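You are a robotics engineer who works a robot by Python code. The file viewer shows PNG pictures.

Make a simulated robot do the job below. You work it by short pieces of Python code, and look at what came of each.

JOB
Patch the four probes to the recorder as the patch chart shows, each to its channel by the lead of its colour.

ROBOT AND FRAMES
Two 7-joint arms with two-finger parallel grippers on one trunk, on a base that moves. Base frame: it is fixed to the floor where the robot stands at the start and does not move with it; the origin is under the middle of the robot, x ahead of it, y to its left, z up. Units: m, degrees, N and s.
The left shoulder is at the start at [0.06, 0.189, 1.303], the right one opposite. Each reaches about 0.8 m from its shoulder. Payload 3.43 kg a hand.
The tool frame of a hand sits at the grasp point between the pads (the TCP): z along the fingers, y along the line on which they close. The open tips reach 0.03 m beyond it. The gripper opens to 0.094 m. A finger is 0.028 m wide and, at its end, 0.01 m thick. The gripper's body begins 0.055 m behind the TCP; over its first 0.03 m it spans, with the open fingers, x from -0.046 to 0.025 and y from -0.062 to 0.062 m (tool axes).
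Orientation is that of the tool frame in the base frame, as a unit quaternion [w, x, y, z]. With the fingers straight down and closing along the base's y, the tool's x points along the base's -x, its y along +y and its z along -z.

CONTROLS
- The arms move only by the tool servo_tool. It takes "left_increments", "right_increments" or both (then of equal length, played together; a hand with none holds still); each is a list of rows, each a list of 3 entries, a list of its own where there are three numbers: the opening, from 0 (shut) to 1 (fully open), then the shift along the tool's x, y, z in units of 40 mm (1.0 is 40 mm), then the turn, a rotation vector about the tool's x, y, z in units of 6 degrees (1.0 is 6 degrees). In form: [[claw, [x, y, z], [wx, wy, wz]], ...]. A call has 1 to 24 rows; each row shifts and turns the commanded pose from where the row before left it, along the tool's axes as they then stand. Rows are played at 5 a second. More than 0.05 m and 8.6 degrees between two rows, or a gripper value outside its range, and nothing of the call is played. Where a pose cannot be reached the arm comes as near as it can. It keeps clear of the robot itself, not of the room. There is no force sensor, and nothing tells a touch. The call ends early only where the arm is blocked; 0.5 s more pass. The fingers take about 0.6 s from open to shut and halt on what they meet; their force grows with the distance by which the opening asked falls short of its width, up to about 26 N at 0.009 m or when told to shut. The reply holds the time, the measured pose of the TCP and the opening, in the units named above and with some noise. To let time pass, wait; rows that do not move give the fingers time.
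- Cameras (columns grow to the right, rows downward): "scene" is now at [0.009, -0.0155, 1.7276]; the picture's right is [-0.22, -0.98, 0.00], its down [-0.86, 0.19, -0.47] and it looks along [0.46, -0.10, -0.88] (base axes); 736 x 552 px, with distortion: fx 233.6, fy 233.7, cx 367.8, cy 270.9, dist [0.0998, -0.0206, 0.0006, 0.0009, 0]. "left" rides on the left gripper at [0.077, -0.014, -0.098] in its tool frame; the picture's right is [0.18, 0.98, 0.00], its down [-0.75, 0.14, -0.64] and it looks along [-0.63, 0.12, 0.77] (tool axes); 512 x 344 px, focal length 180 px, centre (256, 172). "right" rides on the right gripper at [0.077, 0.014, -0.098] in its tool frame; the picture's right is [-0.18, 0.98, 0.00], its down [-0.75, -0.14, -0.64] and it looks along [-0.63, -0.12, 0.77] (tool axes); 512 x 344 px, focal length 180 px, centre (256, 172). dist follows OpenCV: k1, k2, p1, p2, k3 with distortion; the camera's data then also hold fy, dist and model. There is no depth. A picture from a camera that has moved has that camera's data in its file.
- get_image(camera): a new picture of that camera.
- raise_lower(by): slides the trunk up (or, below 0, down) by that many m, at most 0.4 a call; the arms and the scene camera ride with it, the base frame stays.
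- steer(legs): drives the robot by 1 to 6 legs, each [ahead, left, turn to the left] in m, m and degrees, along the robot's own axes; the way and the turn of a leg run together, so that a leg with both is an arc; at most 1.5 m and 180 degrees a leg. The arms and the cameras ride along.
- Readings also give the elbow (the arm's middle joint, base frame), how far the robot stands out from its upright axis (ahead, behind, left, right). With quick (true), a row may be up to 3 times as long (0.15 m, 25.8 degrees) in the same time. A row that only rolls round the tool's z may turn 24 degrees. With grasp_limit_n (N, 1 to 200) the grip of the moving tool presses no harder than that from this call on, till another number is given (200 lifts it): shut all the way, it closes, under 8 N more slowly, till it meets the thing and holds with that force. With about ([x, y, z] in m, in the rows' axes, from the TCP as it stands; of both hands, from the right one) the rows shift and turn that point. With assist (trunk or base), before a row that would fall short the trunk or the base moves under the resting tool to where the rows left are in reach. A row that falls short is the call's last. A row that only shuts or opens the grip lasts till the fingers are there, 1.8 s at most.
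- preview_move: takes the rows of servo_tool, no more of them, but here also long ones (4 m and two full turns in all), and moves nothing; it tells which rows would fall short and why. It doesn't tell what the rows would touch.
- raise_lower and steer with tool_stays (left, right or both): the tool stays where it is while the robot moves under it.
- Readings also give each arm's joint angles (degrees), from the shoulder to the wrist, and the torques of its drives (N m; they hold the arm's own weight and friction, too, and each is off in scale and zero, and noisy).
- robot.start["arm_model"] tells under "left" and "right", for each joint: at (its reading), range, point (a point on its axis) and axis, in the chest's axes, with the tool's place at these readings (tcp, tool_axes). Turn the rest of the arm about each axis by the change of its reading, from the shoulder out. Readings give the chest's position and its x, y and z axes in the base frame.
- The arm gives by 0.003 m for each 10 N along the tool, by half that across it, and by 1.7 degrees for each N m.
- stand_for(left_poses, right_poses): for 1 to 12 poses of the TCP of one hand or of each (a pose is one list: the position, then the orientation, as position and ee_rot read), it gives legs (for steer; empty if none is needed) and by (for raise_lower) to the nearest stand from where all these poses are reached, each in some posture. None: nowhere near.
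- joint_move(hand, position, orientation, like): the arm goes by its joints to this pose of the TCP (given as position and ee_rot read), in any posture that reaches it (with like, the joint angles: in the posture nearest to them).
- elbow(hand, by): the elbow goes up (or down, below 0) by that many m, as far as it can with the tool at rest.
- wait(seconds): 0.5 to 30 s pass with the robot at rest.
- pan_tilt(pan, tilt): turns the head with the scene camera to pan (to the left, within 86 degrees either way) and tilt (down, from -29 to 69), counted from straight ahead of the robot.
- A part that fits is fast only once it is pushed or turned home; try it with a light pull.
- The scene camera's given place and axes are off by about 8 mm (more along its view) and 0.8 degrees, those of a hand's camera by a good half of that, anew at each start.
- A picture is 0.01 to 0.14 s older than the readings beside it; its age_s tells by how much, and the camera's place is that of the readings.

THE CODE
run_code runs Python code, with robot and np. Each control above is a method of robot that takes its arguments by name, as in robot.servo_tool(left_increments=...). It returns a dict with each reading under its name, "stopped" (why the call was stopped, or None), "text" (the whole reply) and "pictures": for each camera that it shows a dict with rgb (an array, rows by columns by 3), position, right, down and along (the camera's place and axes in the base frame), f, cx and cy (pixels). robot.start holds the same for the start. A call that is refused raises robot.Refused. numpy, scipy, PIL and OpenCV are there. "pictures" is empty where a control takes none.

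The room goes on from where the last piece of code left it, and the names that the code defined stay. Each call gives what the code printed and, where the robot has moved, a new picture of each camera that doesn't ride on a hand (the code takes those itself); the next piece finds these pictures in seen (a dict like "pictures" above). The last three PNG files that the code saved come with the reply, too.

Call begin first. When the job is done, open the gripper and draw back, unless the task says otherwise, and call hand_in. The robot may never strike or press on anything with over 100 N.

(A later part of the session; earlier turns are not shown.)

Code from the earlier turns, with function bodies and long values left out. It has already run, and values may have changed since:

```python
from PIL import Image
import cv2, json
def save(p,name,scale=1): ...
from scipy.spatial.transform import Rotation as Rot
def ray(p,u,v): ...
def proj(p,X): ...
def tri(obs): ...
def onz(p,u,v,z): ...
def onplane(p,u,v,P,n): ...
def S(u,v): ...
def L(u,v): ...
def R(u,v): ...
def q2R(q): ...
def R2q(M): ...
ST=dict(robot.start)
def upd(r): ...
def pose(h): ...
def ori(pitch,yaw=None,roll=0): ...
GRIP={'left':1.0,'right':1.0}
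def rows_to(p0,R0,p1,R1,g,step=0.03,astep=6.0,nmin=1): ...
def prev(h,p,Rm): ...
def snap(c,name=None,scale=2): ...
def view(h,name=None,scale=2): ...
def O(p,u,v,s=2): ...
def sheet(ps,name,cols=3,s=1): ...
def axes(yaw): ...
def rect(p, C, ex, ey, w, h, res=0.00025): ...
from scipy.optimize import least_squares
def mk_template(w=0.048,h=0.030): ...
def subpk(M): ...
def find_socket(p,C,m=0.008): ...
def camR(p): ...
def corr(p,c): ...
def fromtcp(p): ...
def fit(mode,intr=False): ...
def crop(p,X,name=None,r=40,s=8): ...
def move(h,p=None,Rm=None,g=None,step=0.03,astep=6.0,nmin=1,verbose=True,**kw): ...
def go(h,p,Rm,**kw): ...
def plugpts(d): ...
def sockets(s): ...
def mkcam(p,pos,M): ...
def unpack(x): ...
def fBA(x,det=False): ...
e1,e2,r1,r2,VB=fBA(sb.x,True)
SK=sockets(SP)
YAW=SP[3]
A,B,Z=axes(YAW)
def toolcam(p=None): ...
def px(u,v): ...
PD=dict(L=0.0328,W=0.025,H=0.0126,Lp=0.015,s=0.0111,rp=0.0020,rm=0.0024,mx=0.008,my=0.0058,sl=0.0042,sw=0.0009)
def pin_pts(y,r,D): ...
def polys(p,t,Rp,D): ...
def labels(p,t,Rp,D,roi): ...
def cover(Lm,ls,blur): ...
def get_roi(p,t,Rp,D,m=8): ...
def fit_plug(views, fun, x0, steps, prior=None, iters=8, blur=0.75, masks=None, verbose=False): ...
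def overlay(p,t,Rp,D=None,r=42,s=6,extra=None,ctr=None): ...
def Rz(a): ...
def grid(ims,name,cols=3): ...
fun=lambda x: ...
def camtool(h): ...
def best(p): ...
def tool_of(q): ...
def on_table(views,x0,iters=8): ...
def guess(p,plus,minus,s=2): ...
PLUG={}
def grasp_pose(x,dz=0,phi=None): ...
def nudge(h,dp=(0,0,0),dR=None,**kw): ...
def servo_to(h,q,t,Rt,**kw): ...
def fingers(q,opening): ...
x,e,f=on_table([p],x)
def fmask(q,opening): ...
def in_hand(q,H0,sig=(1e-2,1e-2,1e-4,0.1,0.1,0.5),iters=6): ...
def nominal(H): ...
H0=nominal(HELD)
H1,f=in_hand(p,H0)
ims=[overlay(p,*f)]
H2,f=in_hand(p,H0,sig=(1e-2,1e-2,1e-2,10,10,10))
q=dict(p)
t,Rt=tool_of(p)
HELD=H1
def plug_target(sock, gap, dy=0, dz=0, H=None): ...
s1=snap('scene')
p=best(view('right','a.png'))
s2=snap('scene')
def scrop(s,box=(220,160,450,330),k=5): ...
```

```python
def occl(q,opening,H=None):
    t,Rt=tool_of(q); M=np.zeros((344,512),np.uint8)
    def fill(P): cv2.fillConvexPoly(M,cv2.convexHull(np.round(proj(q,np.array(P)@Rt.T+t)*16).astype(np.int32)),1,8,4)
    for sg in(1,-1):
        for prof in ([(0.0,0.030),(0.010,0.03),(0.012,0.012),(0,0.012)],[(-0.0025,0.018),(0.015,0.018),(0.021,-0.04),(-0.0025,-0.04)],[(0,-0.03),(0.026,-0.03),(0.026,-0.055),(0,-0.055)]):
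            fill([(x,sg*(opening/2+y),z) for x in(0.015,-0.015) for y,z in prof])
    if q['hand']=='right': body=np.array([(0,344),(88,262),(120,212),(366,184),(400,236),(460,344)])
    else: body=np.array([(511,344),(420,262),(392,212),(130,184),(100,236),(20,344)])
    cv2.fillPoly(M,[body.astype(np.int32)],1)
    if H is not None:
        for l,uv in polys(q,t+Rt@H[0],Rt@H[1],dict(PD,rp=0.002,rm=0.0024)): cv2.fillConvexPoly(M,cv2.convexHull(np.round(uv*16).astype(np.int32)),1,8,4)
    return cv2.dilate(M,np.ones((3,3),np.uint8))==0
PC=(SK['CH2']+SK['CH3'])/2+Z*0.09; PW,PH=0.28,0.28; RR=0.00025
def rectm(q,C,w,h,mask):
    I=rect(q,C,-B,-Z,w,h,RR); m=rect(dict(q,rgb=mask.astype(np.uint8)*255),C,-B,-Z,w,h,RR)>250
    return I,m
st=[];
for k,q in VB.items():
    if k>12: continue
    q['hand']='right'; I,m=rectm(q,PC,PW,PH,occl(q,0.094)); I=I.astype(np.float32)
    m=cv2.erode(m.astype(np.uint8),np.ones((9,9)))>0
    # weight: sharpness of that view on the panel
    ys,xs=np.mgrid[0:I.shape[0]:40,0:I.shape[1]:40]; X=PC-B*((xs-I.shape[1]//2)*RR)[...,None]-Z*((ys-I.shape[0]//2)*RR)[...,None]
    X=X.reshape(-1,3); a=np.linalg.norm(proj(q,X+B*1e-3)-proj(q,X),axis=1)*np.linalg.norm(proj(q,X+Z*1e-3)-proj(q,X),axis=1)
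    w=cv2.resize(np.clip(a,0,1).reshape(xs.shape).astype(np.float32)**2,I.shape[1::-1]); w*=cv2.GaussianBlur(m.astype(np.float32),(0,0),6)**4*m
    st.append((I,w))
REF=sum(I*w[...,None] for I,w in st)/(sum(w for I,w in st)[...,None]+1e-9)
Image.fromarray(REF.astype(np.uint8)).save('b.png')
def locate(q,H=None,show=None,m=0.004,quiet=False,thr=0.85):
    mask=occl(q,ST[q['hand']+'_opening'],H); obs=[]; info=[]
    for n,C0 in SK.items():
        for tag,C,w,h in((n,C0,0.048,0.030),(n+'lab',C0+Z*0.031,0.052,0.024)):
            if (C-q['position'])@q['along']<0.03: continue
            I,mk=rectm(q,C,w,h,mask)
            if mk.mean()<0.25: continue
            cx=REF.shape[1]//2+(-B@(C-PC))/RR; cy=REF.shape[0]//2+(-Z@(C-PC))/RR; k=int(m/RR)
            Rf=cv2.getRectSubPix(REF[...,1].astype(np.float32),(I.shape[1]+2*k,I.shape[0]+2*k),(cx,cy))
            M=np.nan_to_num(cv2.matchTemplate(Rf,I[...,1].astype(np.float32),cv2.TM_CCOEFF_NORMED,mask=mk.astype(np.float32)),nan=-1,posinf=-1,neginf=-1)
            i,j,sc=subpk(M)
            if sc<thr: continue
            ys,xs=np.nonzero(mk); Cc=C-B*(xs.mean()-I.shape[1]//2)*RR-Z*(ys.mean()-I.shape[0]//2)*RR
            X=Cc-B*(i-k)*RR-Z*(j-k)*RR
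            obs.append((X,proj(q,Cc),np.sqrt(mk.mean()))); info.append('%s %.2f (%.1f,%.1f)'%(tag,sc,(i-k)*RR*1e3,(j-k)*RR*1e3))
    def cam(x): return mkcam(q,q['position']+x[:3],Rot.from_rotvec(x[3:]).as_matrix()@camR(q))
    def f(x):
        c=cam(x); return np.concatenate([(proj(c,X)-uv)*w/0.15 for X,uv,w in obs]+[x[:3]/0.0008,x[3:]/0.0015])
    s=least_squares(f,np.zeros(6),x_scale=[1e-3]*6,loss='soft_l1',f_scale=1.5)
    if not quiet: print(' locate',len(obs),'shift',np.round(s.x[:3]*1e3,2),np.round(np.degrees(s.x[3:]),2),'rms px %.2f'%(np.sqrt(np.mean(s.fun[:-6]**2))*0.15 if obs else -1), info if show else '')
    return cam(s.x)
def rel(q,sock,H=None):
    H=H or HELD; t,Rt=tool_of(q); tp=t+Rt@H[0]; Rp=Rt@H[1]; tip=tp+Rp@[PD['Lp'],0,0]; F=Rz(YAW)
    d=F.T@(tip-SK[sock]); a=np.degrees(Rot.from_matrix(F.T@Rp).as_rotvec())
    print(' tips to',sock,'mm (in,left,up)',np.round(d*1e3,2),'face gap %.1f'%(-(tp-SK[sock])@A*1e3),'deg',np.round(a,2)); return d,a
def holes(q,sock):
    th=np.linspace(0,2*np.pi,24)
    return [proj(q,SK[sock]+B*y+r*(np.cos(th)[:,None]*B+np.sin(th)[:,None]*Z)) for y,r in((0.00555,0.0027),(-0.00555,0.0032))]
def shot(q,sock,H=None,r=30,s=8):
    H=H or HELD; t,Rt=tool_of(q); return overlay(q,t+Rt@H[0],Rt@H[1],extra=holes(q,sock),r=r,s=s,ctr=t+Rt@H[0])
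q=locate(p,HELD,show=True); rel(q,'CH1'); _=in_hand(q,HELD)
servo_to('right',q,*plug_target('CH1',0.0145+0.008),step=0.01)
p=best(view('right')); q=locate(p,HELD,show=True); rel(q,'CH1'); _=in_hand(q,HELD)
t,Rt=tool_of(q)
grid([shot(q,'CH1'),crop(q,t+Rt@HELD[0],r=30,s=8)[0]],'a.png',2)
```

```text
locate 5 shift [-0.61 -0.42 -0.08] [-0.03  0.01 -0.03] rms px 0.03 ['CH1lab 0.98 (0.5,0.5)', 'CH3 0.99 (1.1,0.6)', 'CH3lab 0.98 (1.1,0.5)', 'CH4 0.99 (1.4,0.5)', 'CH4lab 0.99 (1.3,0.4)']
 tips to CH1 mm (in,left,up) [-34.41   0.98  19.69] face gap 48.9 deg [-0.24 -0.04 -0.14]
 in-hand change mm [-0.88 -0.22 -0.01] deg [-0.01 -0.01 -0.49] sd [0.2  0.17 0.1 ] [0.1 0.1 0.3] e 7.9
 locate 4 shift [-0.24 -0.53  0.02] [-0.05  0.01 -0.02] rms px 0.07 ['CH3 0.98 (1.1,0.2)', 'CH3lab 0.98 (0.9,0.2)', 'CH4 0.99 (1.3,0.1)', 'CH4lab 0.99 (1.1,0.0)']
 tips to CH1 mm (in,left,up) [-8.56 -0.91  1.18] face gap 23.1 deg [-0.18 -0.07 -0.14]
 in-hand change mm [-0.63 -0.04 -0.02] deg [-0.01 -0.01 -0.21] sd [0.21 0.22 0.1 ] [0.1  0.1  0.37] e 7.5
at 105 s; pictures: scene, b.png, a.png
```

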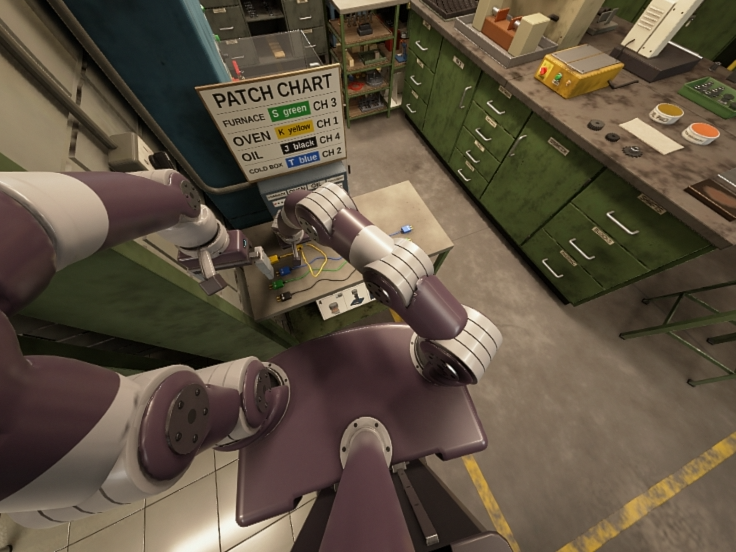

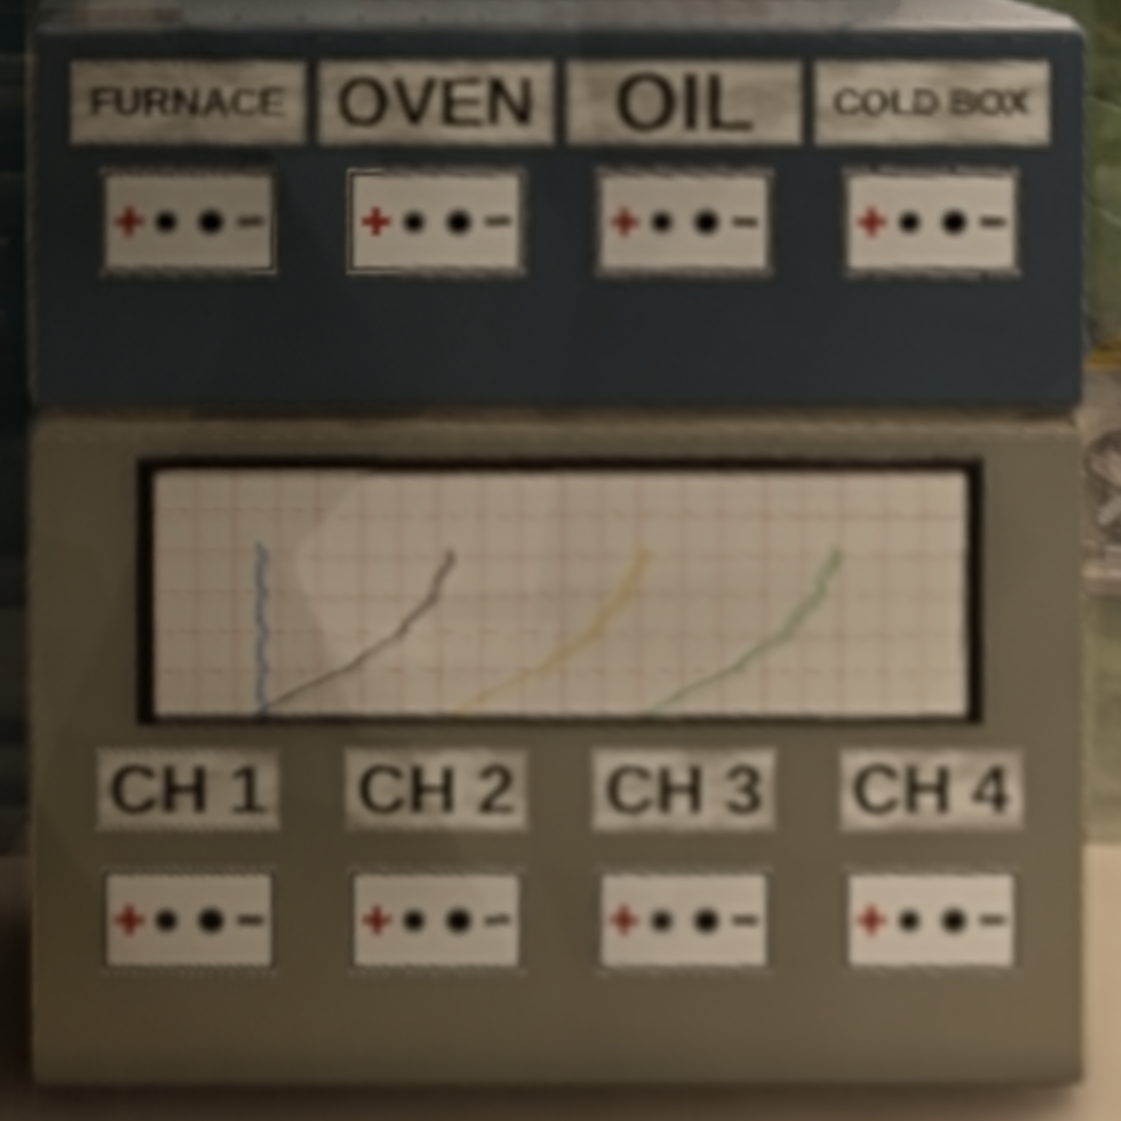

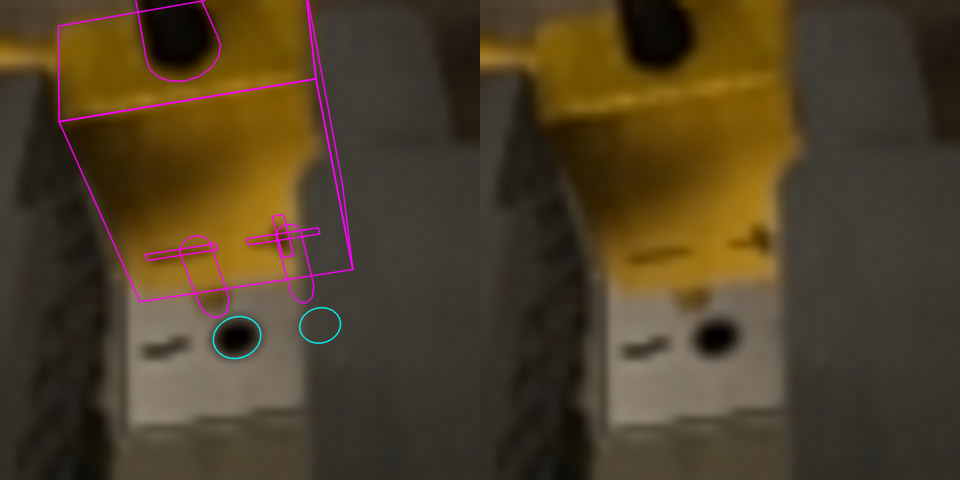

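```python
AM=robot.start['arm_model']
def jac(h,q=None):
    m=AM[h]; q=np.array(q if q is not None else ST[h+'_joint angles']); P=np.array(m['point']); Ax=np.array(m['axis']); T=np.array(m['tcp'])
    for i in range(7):
        Ri=Rot.from_rotvec(Ax[i]*np.radians(q[i]-m['at'][i])).as_matrix()
        P[i+1:]=(P[i+1:]-P[i])@Ri.T+P[i]; Ax[i+1:]=Ax[i+1:]@Ri.T; T=Ri@(T-P[i])+P[i]
    return np.cross(Ax,T-P).T,Ax.T,T,P
def tau(h,n=2):
    return np.mean([upd(robot.wait(seconds=0.5))[h+'_joint torques'] for i in range(n)],0)
def force(h,t0,t1):
    Jv,Jw,T,P=jac(h); Jv=Jv+np.cross(Jw.T,pose(h)[1]@[0,0,0.035]).T
    w=1/np.array([1,1.5,1,0.7,0.3,0.3,0.2])
    F=np.linalg.lstsq(Jv.T*w[:,None],(t1-t0)*w,rcond=None)[0]; return Rz(YAW).T@F
def look(h,sock):
    p=best(view(h)); q=locate(p,HELD); d,a=rel(q,sock); return q,d
def align(h,sock,gap,n=3,tol=0.00035):
    q=locate(best(view(h)),HELD,quiet=True)
    for i in range(n):
        servo_to(h,q,*plug_target(sock,PD['Lp']+gap),step=0.008,nmin=2)
        q,d=look(h,sock)
        if np.hypot(d[1],d[2])<tol: break
    return q,d
q,d=align('right','CH1',0.002)
ims=[shot(q,'CH1')]
T0=tau('right')
for i in range(2):
    nudge('right',A*0.0025,nmin=2); q,d=look('right','CH1'); print(' F',np.round(force('right',T0,tau('right')),1),ST['right_joint angles']); ims.append(shot(q,'CH1'))
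_=in_hand(q,HELD)
grid(ims,'a.png')
```

```text
locate 5 shift [-0.22 -0.4  -0.01] [-0.08  0.01 -0.01] rms px 0.08 
 tips to CH1 mm (in,left,up) [-1.82  0.2   0.32] face gap 16.3 deg [ 0.17 -0.01  0.23]
 locate 5 shift [ 0.12 -0.7   0.1 ] [-0.04  0.   -0.02] rms px 0.06 
 tips to CH1 mm (in,left,up) [-1.35  0.03  0.18] face gap 15.8 deg [0.13 0.01 0.26]
 locate 5 shift [-0.1  -0.86  0.07] [-0.05  0.01 -0.03] rms px 0.07 
 tips to CH1 mm (in,left,up) [ 0.89  0.14 -0.26] face gap 13.6 deg [0.08 0.1  0.17]
 F [ 0.2 -0.2  0. ] [-35.1, 66.0, 5.6, 67.3, -23.8, 22.5, 45.3]
 locate 6 shift [-0.54 -0.51  0.19] [-0.05  0.02 -0.03] rms px 0.07 
 tips to CH1 mm (in,left,up) [3.82 0.03 0.41] face gap 10.7 deg [0.05 0.01 0.23]
 F [ 2.1 -1.  -2.3] [-34.9, 66.6, 5.2, 66.6, -23.1, 23.0, 44.4]
 in-hand change mm [-0.39  0.24  0.01] deg [-0.   -0.02  0.19] sd [0.2 0.2 0.1] [0.1  0.1  0.33] e 7.5
at 114 s; pictures: scene, a.png
```

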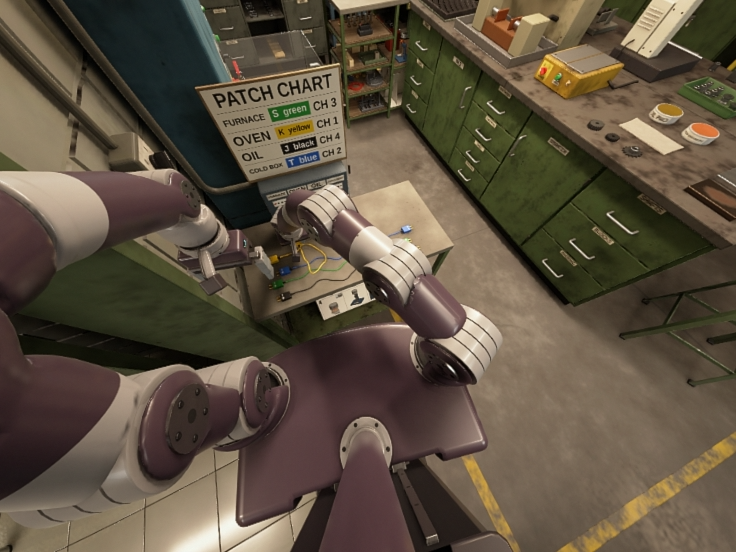

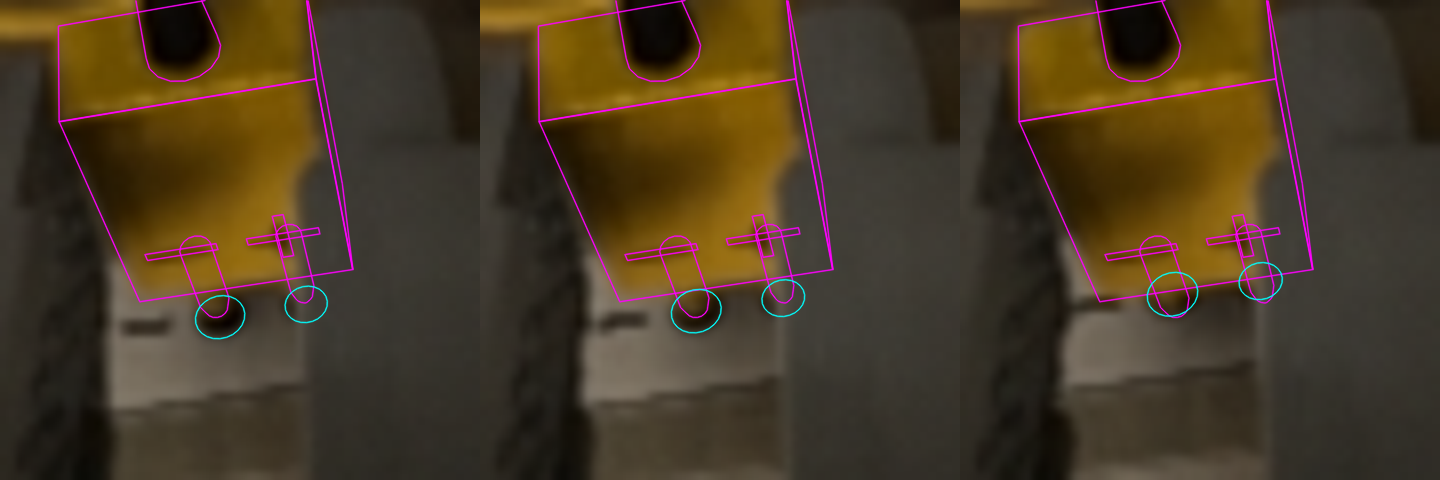

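```python
ims=[]
for dx in (0.003,0.003,0.002,0.002,0.0015,0.0015):
    nudge('right',A*dx,nmin=2); q,d=look('right','CH1'); F=force('right',T0,tau('right')); print(' F',np.round(F,1),ST['right_opening']); ims.append(shot(q,'CH1',r=36,s=6))
    if np.linalg.norm(F)>22: break
_=in_hand(q,HELD)
grid(ims,'a.png')
```

```text
locate 6 shift [-0.93  0.3  -0.18] [-0.04  0.03 -0.03] rms px 0.08 
 tips to CH1 mm (in,left,up) [4.54 0.12 0.59] face gap 10.0 deg [0.12 0.17 0.24]
 F [ 3.9 -1.  -2.6] 0.0248
 locate 6 shift [-0.29  0.31  0.5 ] [-0.06  0.   -0.01] rms px 0.08 
 tips to CH1 mm (in,left,up) [7.19 0.17 0.54] face gap 7.3 deg [0.08 0.17 0.3 ]
 F [ 3.5 -1.6 -1.7] 0.0248
 locate 6 shift [-0.65 -0.07  0.8 ] [-0.09  0.   -0.03] rms px 0.09 
 tips to CH1 mm (in,left,up) [8.19 0.15 0.5 ] face gap 6.3 deg [0.04 0.32 0.24]
 F [ 5.8 -1.2 -1.6] 0.0248
 locate 6 shift [-0.37 -0.15  0.1 ] [-0.02  0.02 -0.02] rms px 0.08 
 tips to CH1 mm (in,left,up) [9.16 0.12 0.38] face gap 5.3 deg [0.06 0.51 0.31]
 F [ 8.3 -2.9 -1.8] 0.0248
 locate 6 shift [-0.42 -0.14  0.16] [-0.05  0.02 -0.02] rms px 0.08 
 tips to CH1 mm (in,left,up) [9.43 0.15 0.43] face gap 5.1 deg [0.09 0.4  0.32]
 F [ 9.  -2.8 -3.7] 0.0248
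 locate 6 shift [-0.42  0.58 -0.51] [-0.03  0.04  0.  ] rms px 0.09 
 tips to CH1 mm (in,left,up) [11.6   0.21  0.49] face gap 2.9 deg [0.05 0.49 0.33]
 F [ 7.4 -2.2 -1.4] 0.0248
 in-hand change mm [-0.45  0.35  0.01] deg [-0.   -0.02  0.23] sd [0.19 0.22 0.1 ] [0.1  0.1  0.33] e 6.5
at 126 s; pictures: scene, a.png
```

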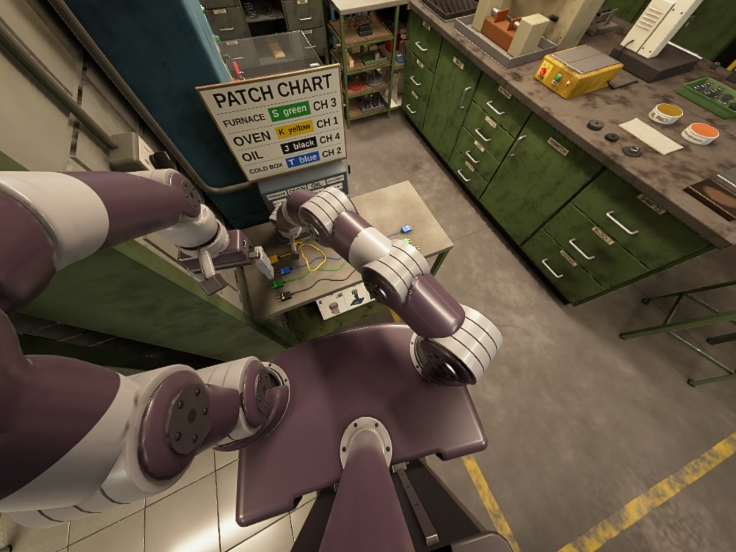

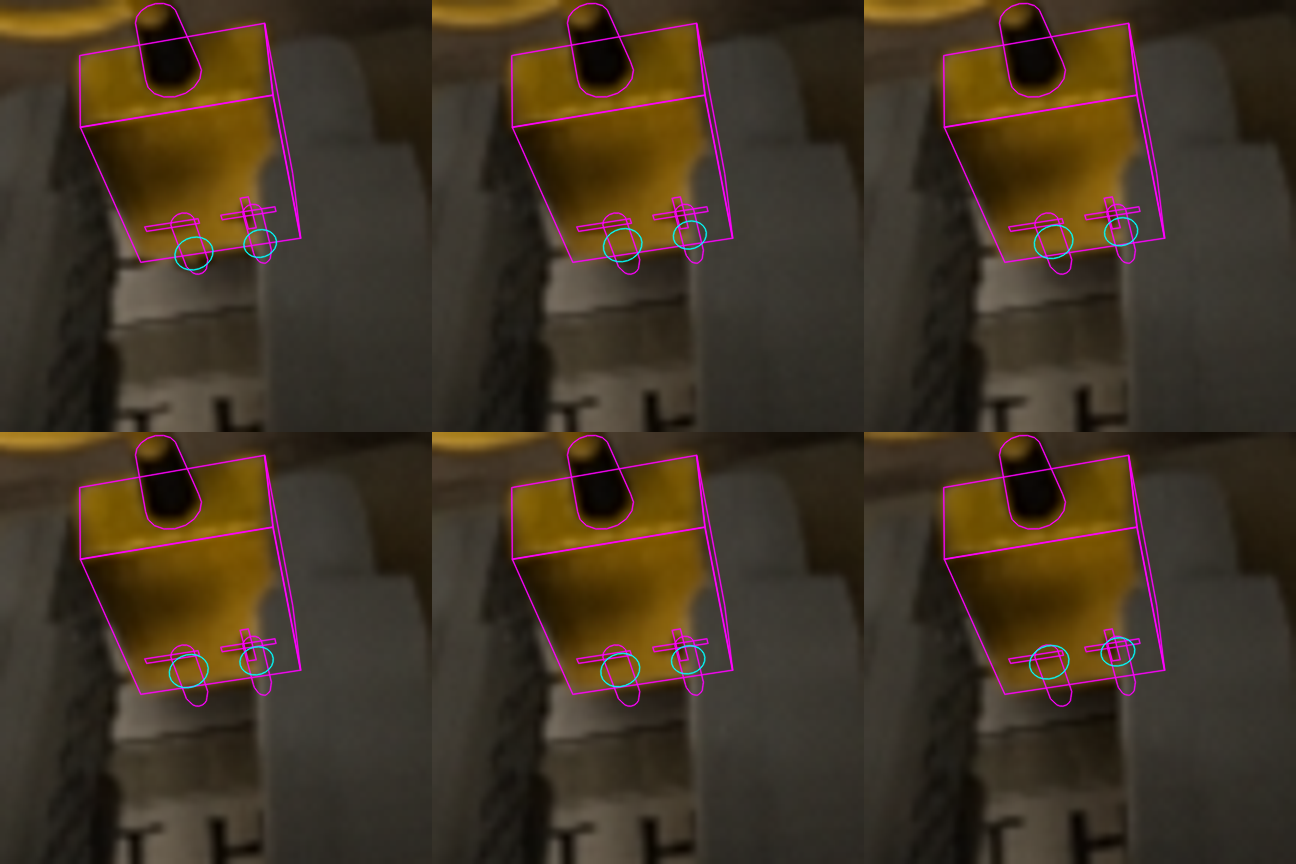

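```python
ims=[]
for dx in (0.002,0.002,0.002,0.002,0.002,0.002):
    nudge('right',A*dx,nmin=2); q,d=look('right','CH1'); F=force('right',T0,tau('right')); print(' F',np.round(F,1),ST['right_opening']); ims.append(shot(q,'CH1',r=36,s=6))
    if np.linalg.norm(F)>17: break
_=in_hand(q,HELD)
grid(ims,'a.png')
```

```text
locate 6 shift [-1.09 -0.33  0.08] [-0.08  0.03 -0.04] rms px 0.10 
 tips to CH1 mm (in,left,up) [13.72  0.16  0.42] face gap 0.8 deg [0.02 0.46 0.23]
 F [ 7.5 -1.7 -1.4] 0.0248
 locate 6 shift [-0.19 -0.92 -0.2 ] [-0.08  0.03 -0.01] rms px 0.09 
 tips to CH1 mm (in,left,up) [13.78  0.19  0.38] face gap 0.7 deg [0.05 0.77 0.14]
 F [11.  -2.5 -1.7] 0.0248
 locate 6 shift [-0.09 -0.38 -0.05] [-0.08  0.02 -0.  ] rms px 0.09 
 tips to CH1 mm (in,left,up) [13.79  0.17  0.31] face gap 0.7 deg [-0.    0.87  0.09]
 F [15.3 -2.5 -2.5] 0.0248
 locate 5 shift [-0.15 -0.75  0.15] [-0.11  0.01 -0.01] rms px 0.07 
 tips to CH1 mm (in,left,up) [14.39 -0.23 -0.12] face gap 0.1 deg [-0.06  1.22 -0.06]
 F [18.8 -2.8 -1.6] 0.0248
 in-hand change mm [-0.36  0.26  0.02] deg [-0.   -0.02  0.14] sd [0.19 0.21 0.1 ] [0.1  0.1  0.32] e 6.5
at 135 s; pictures: scene, a.png
```

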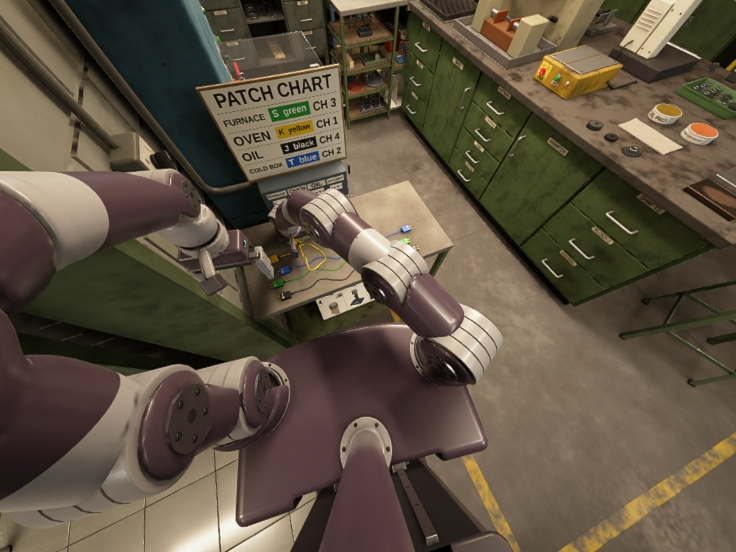

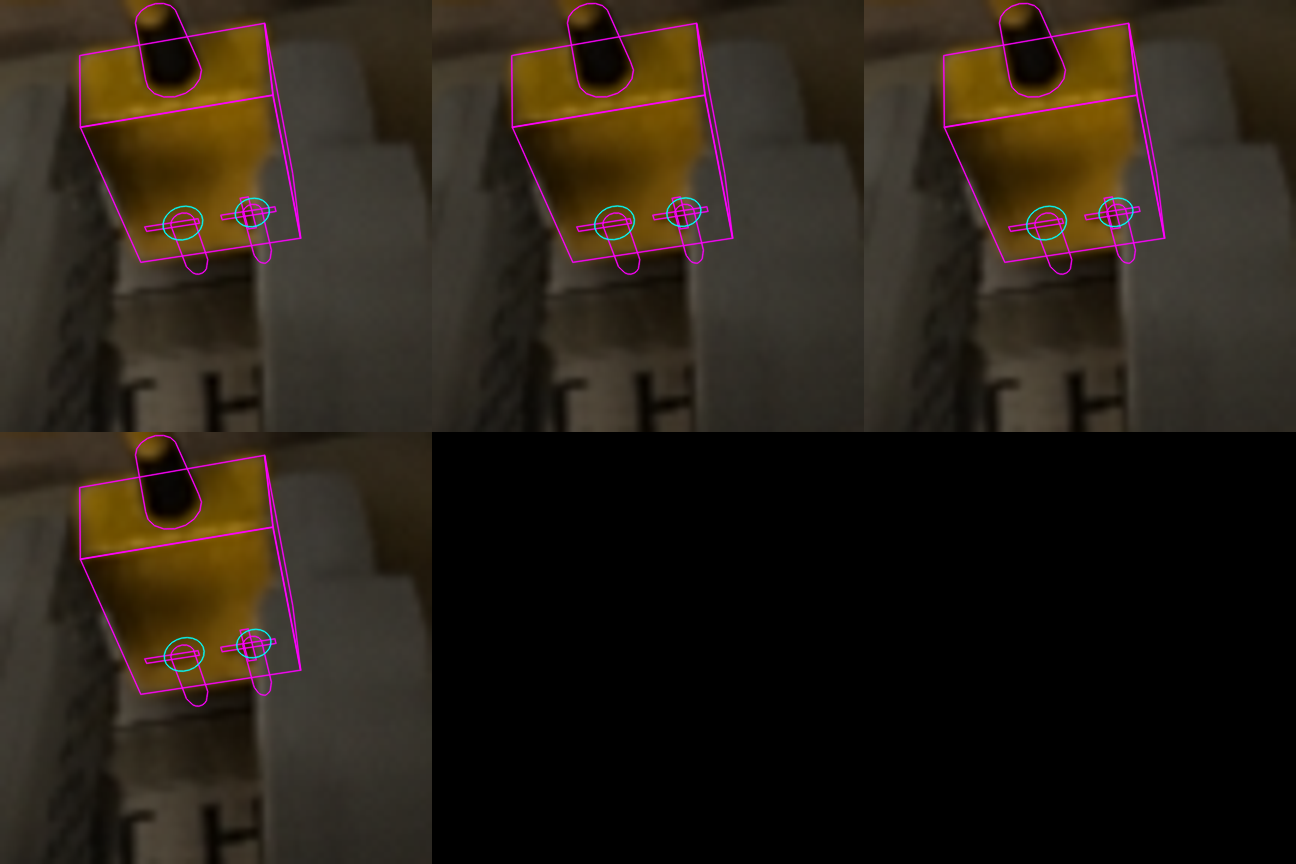

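```python
for dx in (-0.006,-0.003,-0.0015):
    nudge('right',A*dx,nmin=2); q,d=look('right','CH1'); F=force('right',T0,tau('right')); print(' F',np.round(F,1))
nudge('right',A*0.004,nmin=2); q,d=look('right','CH1'); F=force('right',T0,tau('right')); print(' F',np.round(F,1))
move('right',g=0.40,nmin=2)
nudge('right',-A*0.008+Z*0.02,step=0.008)
nudge('right',-A*0.01+Z*0.02,step=0.01)
def seated(h,q,sock):
    fun=lambda x:(SK[sock]+A*x[0]+B*x[1]+Z*x[2],Rz(YAW)@Rot.from_rotvec(np.radians(x[3:6])).as_matrix(),PD)
    x,sd,e=fit_plug([q],fun,np.zeros(6),[2e-4]*3+[0.7]*3,prior=(np.zeros(6),[1e-2,3e-4,1e-4,0.5,1,1]),iters=6,masks=[occl(q,ST[h+'_opening']).astype(np.float32)])
    print(' seated',sock,'mm (in,left,up)',np.round(x[:3]*1e3,2),np.round(x[3:],1),'e %.1f'%e); return overlay(q,*fun(x),r=36,s=7)
go('right',SK['CH2']-A*0.075+Z*0.065,ori(25,35))
q=locate(best(view('right','a.png'))); Image.fromarray(seated('right',q,'CH1')).save('b.png')
```

```text
locate 5 shift [-0.13 -0.92  0.27] [-0.06  0.01 -0.05] rms px 0.07 
 tips to CH1 mm (in,left,up) [14.09 -0.13 -0.05] face gap 0.4 deg [-0.06  0.61 -0.  ]
 F [ 7.2 -2.3 -1.6]
 locate 5 shift [-0.25 -1.02  0.12] [-0.09  0.02 -0.04] rms px 0.08 
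 tips to CH1 mm (in,left,up) [13.9  -0.03  0.18] face gap 0.6 deg [0.11 0.29 0.08]
 F [ 2.6 -1.3 -1.7]
 locate 6 shift [-0.62 -0.14 -0.21] [-0.14  0.02  0.01] rms px 0.09 
 tips to CH1 mm (in,left,up) [13.82  0.13  0.29] face gap 0.7 deg [0.07 0.13 0.01]
 F [ 0.2  0.1 -2.8]
 locate 5 shift [-0.59 -1.15 -0.1 ] [-0.04  0.03 -0.09] rms px 0.08 
 tips to CH1 mm (in,left,up) [13.7   0.06  0.12] face gap 0.8 deg [0.02 0.49 0.27]
 F [ 6.8 -2.4 -2.9]
right at [0.571  0.1238 0.8968] err mm [1.3 2.1 1.1] deg [-0.38 -0.16  0.28] open 0.0377 q [-34.4, 69.6, 3.4, 62.3, -20.8, 25.8, 41.2]
right at [0.5387 0.0532 0.9319] err mm [ 1.9 -0.3  0.4] deg [-0.07 -0.21  0.01] open 0.0377 q [-25.4, 48.5, 15.7, 84.1, 29.6, 7.8, -38.2]
 locate 6 shift [-0.76 -0.04  0.62] [-0.01 -0.01 -0.01] rms px 0.03 
 seated CH1 mm (in,left,up) [1.42 0.01 0.  ] [ 0.  -0.1  0.1] e 10.6
at 148 s; pictures: scene, a.png, b.png
```

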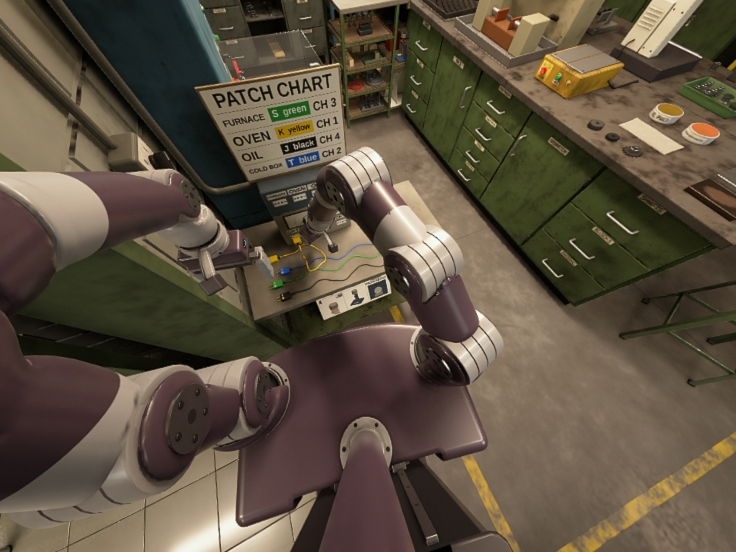

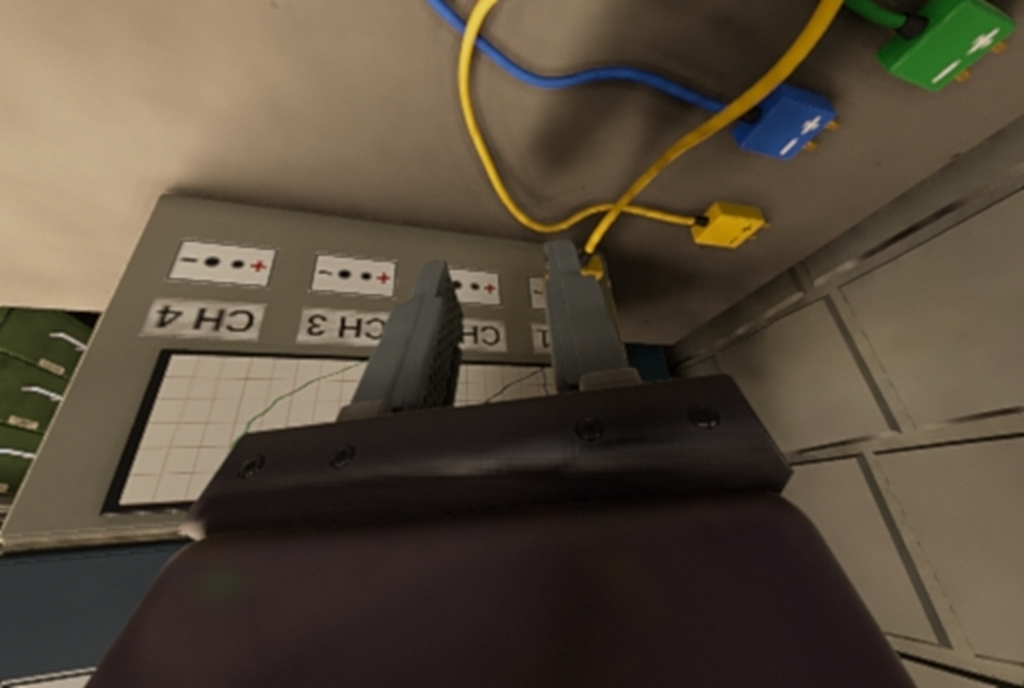

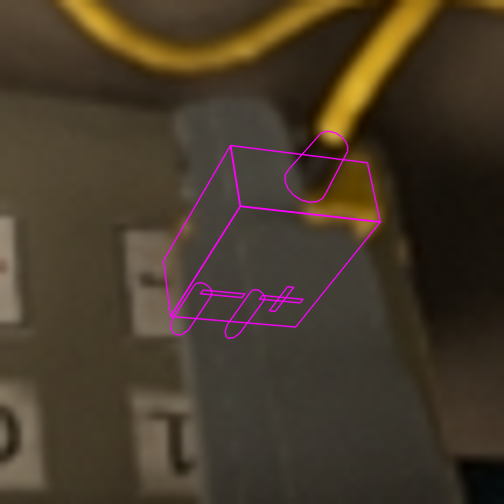

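```python
go('right',SK['CH3']-A*0.06+Z*0.075,ori(22,25))
q=locate(best(view('right'))); ims=[seated('right',q,'CH1')]
def pregrasp(h,x,dz=0.03):
    GRIP[h]=0.36
    if not go(h,*grasp_pose(x,dz)): return None
    p=best(view(h)); x,e,f=on_table([p],x); print(x,e); return p,x,f
go('right',[0.53,-0.2,0.95],ori(22,-30))
p,x,f=pregrasp('right',PLUG['bR']); ims.append(overlay(p,*f,r=36,s=7)); grid(ims,'b.png',2); save(p,'a.png',2)
```

```text
right at [ 0.563  -0.0059  0.9435] err mm [ 0.6 -1.2  2. ] deg [-0.08 -0.13  0.41] open 0.0377 q [-19.3, 51.6, 7.1, 87.4, 10.0, 12.1, -15.4]
 locate 5 shift [ 0.3  -0.27  0.27] [-0.02 -0.03 -0.01] rms px 0.04 
 seated CH1 mm (in,left,up) [-0.09  0.14  0.02] [ 0.6 -0.9  0.1] e 7.3
right at [ 0.5317 -0.1997  0.9504] err mm [1.7 0.3 0.4] deg [ 0.06 -0.1  -0.2 ] open 0.0377 q [-3.8, 30.6, 36.1, 83.4, -47.5, 16.4, 78.3]
right at [ 0.5648 -0.2994  0.8905] err mm [ 0.4 -1.7  1.5] deg [0.06 0.06 0.08] open 0.0338 q [4.1, 53.5, 28.5, 57.8, -34.3, 39.7, 102.0]
[  0.5703  -0.3277 -79.7959   0.8298] 6.069153089911815
at 156 s; pictures: scene, b.png, a.png
```

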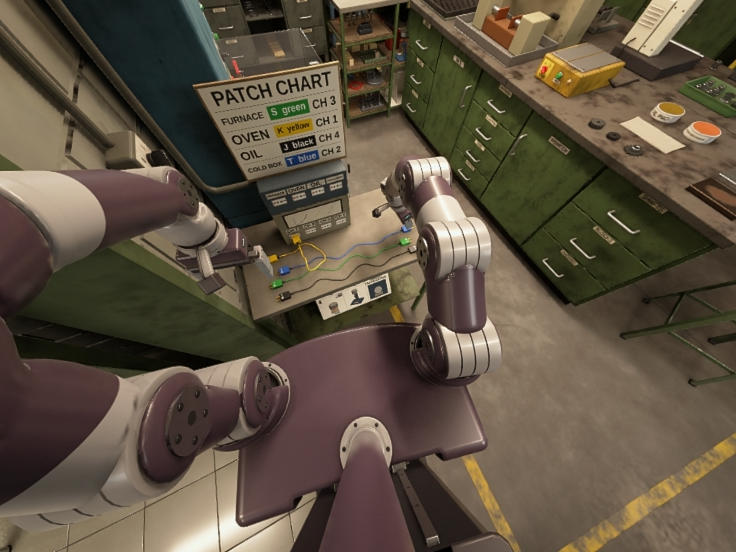

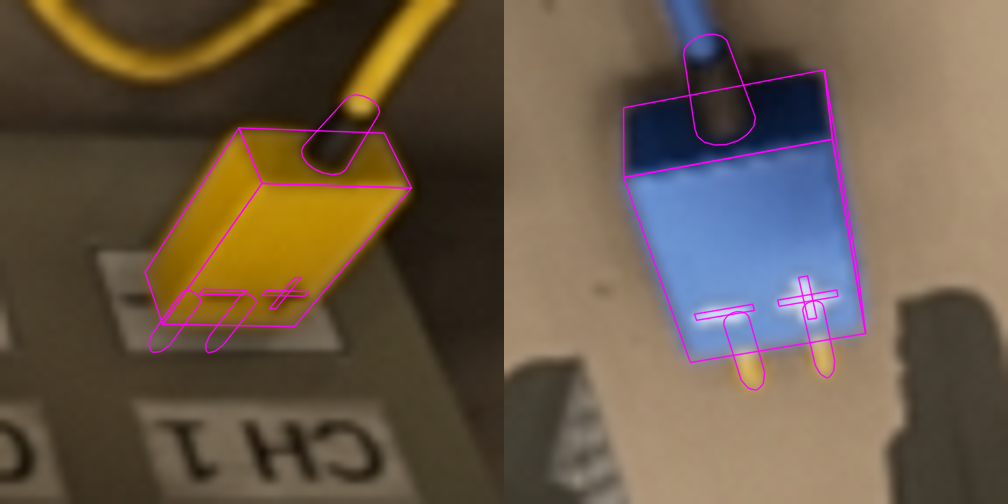

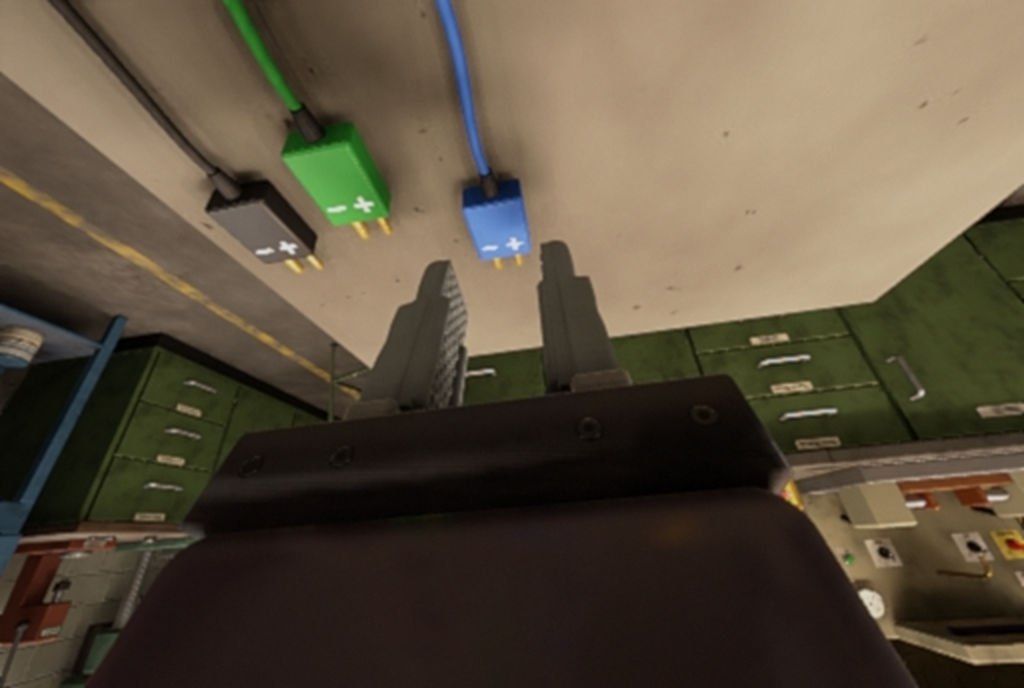

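```python
def grasp(h,p,x):
    global HELD
    servo_to(h,p,*grasp_pose(x,0.012),step=0.01)
    p=best(view(h)); x,e,f=on_table([p],x,6); t,Rt=tool_of(p); print(x,'e %.1f'%e,'plug in tool',Rt.T@(f[0]-t),t)
    servo_to(h,p,*grasp_pose(x,0.0),step=0.005)
    p=best(view(h)); x,e,f=on_table([p],x,6); t,Rt=tool_of(p); print(x,'e %.1f'%e,'plug in tool',Rt.T@(f[0]-t),t)
    ims=[overlay(p,*f,extra=fingers(p,ST[h+'_opening']))]; z1=t[2]
    H=nominal((Rt.T@(f[0]-t),Rt.T@f[1]))
    move(h,g=0.0)
    p=best(view(h)); t,Rt=tool_of(p); print('z',z1,t[2])
    H=(H[0]+Rt.T@Z*(z1-t[2])/2,H[1])
    H,f=in_hand(p,H); ims.append(overlay(p,*f))
    nudge(h,[0,0,0.04],step=0.01)
    p=best(view(h)); HELD,f=in_hand(p,H); ims.append(overlay(p,*f)); print(HELD[0],ST[h+'_opening'])
    return ims
ims=grasp('right',p,x); grid(ims,'b.png')
go('right',[0.55,-0.22,0.92],ori(22,-35),step=0.02)
go('right',*plug_target('CH4',0.05,dy=-0.04,dz=0.03),step=0.02)
go('right',*plug_target('CH2',0.04,dz=0.015),step=0.02)
p=best(view('right','a.png'))
```

```text
[  0.5699  -0.3258 -80.1584   0.8298] e 6.3 plug in tool [-0.0128 -0.0009  0.0503] [ 0.5654 -0.2954  0.8716]
[  0.5706  -0.3271 -79.9079   0.8298] e 7.4 plug in tool [-0.0184 -0.0004  0.0381] [ 0.5657 -0.2961  0.8582]
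right at [ 0.5658 -0.2957  0.8588] err mm [ 2.1 -0.2  1.7] deg [-0.33  0.11  0.02] open 0.0245 q [3.5, 59.0, 28.3, 53.9, -35.6, 39.2, 104.8]
z 0.8581819307555701 0.8580613839977841
 in-hand change mm [0.43 0.58 0.02] deg [-0.01 -0.05  0.23] sd [0.15 0.15 0.1 ] [0.1  0.1  0.27] e 6.6
 in-hand change mm [ 0.43  0.03 -0.05] deg [ 0.01 -0.05  0.12] sd [0.14 0.14 0.1 ] [0.1  0.1  0.28] e 7.0
[-0.0192  0.0006  0.0384] 0.0244
right at [ 0.5512 -0.2203  0.9227] err mm [ 1.2 -0.3  2.7] deg [-0.29 -0.15  0.21] open 0.0244 q [-1.9, 36.1, 36.6, 75.9, -45.5, 18.4, 78.5]
right at [ 0.5601 -0.1073  0.926 ] err mm [1.6 2.1 1.2] deg [-0.4  -0.05  0.08] open 0.0244 q [-9.3, 53.0, 1.0, 99.4, -2.6, 4.5, 2.0]
right at [0.5421 0.054  0.9103] err mm [2.6 0.4 0.5] deg [-0.04 -0.02  0.03] open 0.0244 q [-29.6, 55.2, 9.8, 82.3, -32.6, 13.7, 50.2]
at 169 s; pictures: scene, b.png, a.png
```

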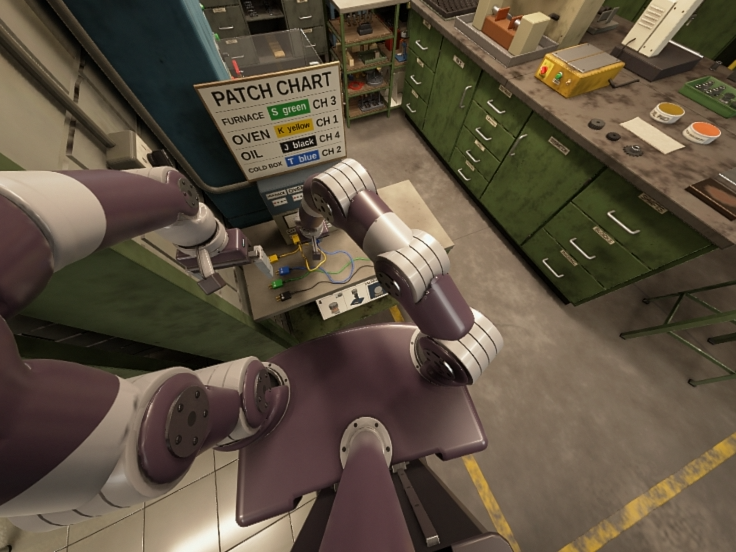

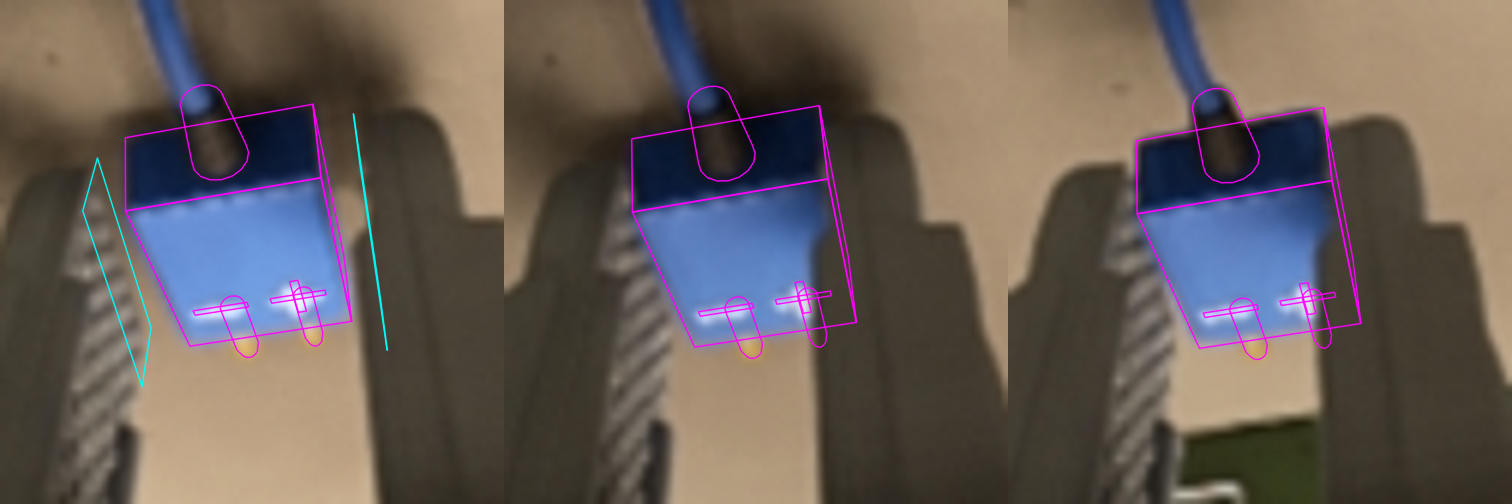

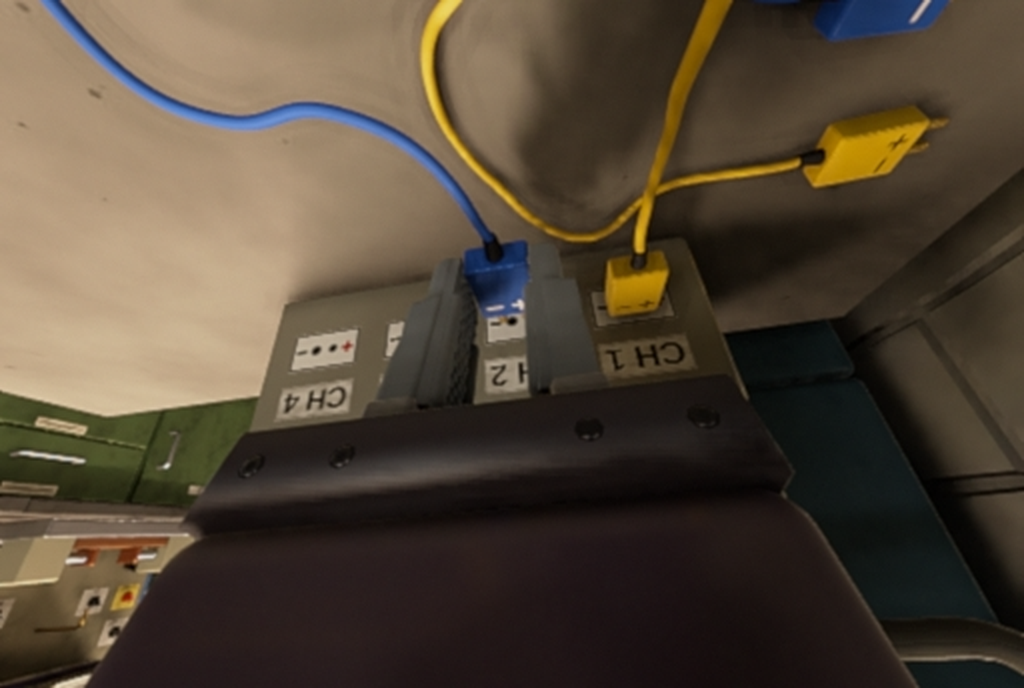

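```python
FULL={'CH1'}
_occl=occl
def occl(q,opening,H=None,skip=None):
    M=(~_occl(q,opening,H)).astype(np.uint8)
    if H is not None:
        for n in FULL:
            if (SK[n]-A*0.06-q['position'])@q['along']<0.02: continue
            for l,uv in polys(q,SK[n],Rz(YAW),dict(PD,W=0.028,H=0.015,Lp=0.004)): cv2.fillConvexPoly(M,cv2.convexHull(np.round(np.clip(uv,-2000,2000)*16).astype(np.int32)),1,8,4)
    return M==0
def enter(h,sock):
    global T0
    q,d=look(h,sock); servo_to(h,q,*plug_target(sock,PD['Lp']+0.007),step=0.01)
    q,d=look(h,sock); _=in_hand(q,HELD); ims=[shot(q,sock)]
    q,d=align(h,sock,0.002); ims.append(shot(q,sock))
    T0=tau(h)
    for i in range(2):
        nudge(h,A*0.003,nmin=2); q,d=look(h,sock); F=force(h,T0,tau(h)); print(' F',np.round(F,1))
        if np.linalg.norm(F)>10: break
    ims.append(shot(q,sock)); _=in_hand(q,HELD)
    return ims
grid(enter('right','CH2'),'a.png')
```

```text
locate 4 shift [-0.91 -0.17 -0.34] [-0.04  0.02 -0.  ] rms px 0.03 
 tips to CH2 mm (in,left,up) [-24.27   0.07  15.19] face gap 38.8 deg [-0.1   0.    0.06]
 locate 3 shift [ 0.38 -0.53 -0.3 ] [-0.05 -0.    0.  ] rms px 0.05 
 tips to CH2 mm (in,left,up) [-7.18  0.46  0.26] face gap 21.7 deg [-0.11 -0.03 -0.01]
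 in-hand change mm [-0.13 -0.01  0.01] deg [ 0.01 -0.01  0.23] sd [0.17 0.15 0.1 ] [0.1  0.1  0.31] e 6.7
 locate 3 shift [-0.41 -0.29 -0.29] [-0.04  0.01  0.  ] rms px 0.04 
 tips to CH2 mm (in,left,up) [-2.04 -0.66  0.77] face gap 16.5 deg [-0.09 -0.01  0.07]
 locate 3 shift [-0.77  0.29 -0.24] [-0.03  0.02  0.02] rms px 0.04 
 tips to CH2 mm (in,left,up) [-2.23 -0.75 -0.32] face gap 16.7 deg [-0.09 -0.03  0.06]
 locate 3 shift [-0.27 -0.3   0.15] [-0.01  0.   -0.01] rms px 0.03 
 tips to CH2 mm (in,left,up) [-2.08  0.17 -0.39] face gap 16.6 deg [-0.1   0.01  0.07]
 locate 3 shift [-0.35 -0.4  -0.09] [-0.04  0.01 -0.01] rms px 0.04 
 tips to CH2 mm (in,left,up) [ 0.8   0.22 -0.07] face gap 13.7 deg [-0.05  0.02  0.17]
 F [ 1.1 -0.5 -0.5]
 locate 3 shift [-0.47 -0.28 -0.38] [-0.08  0.01  0.02] rms px 0.06 
 tips to CH2 mm (in,left,up) [1.39 0.47 0.14] face gap 13.1 deg [-0.05  0.19  0.14]
 F [ 4.4 -1.3 -1.3]
 in-hand change mm [-0.07 -0.06  0.01] deg [-0.   -0.01  0.09] sd [0.17 0.17 0.1 ] [0.1  0.1  0.33] e 6.6
at 180 s; pictures: scene, a.png
```

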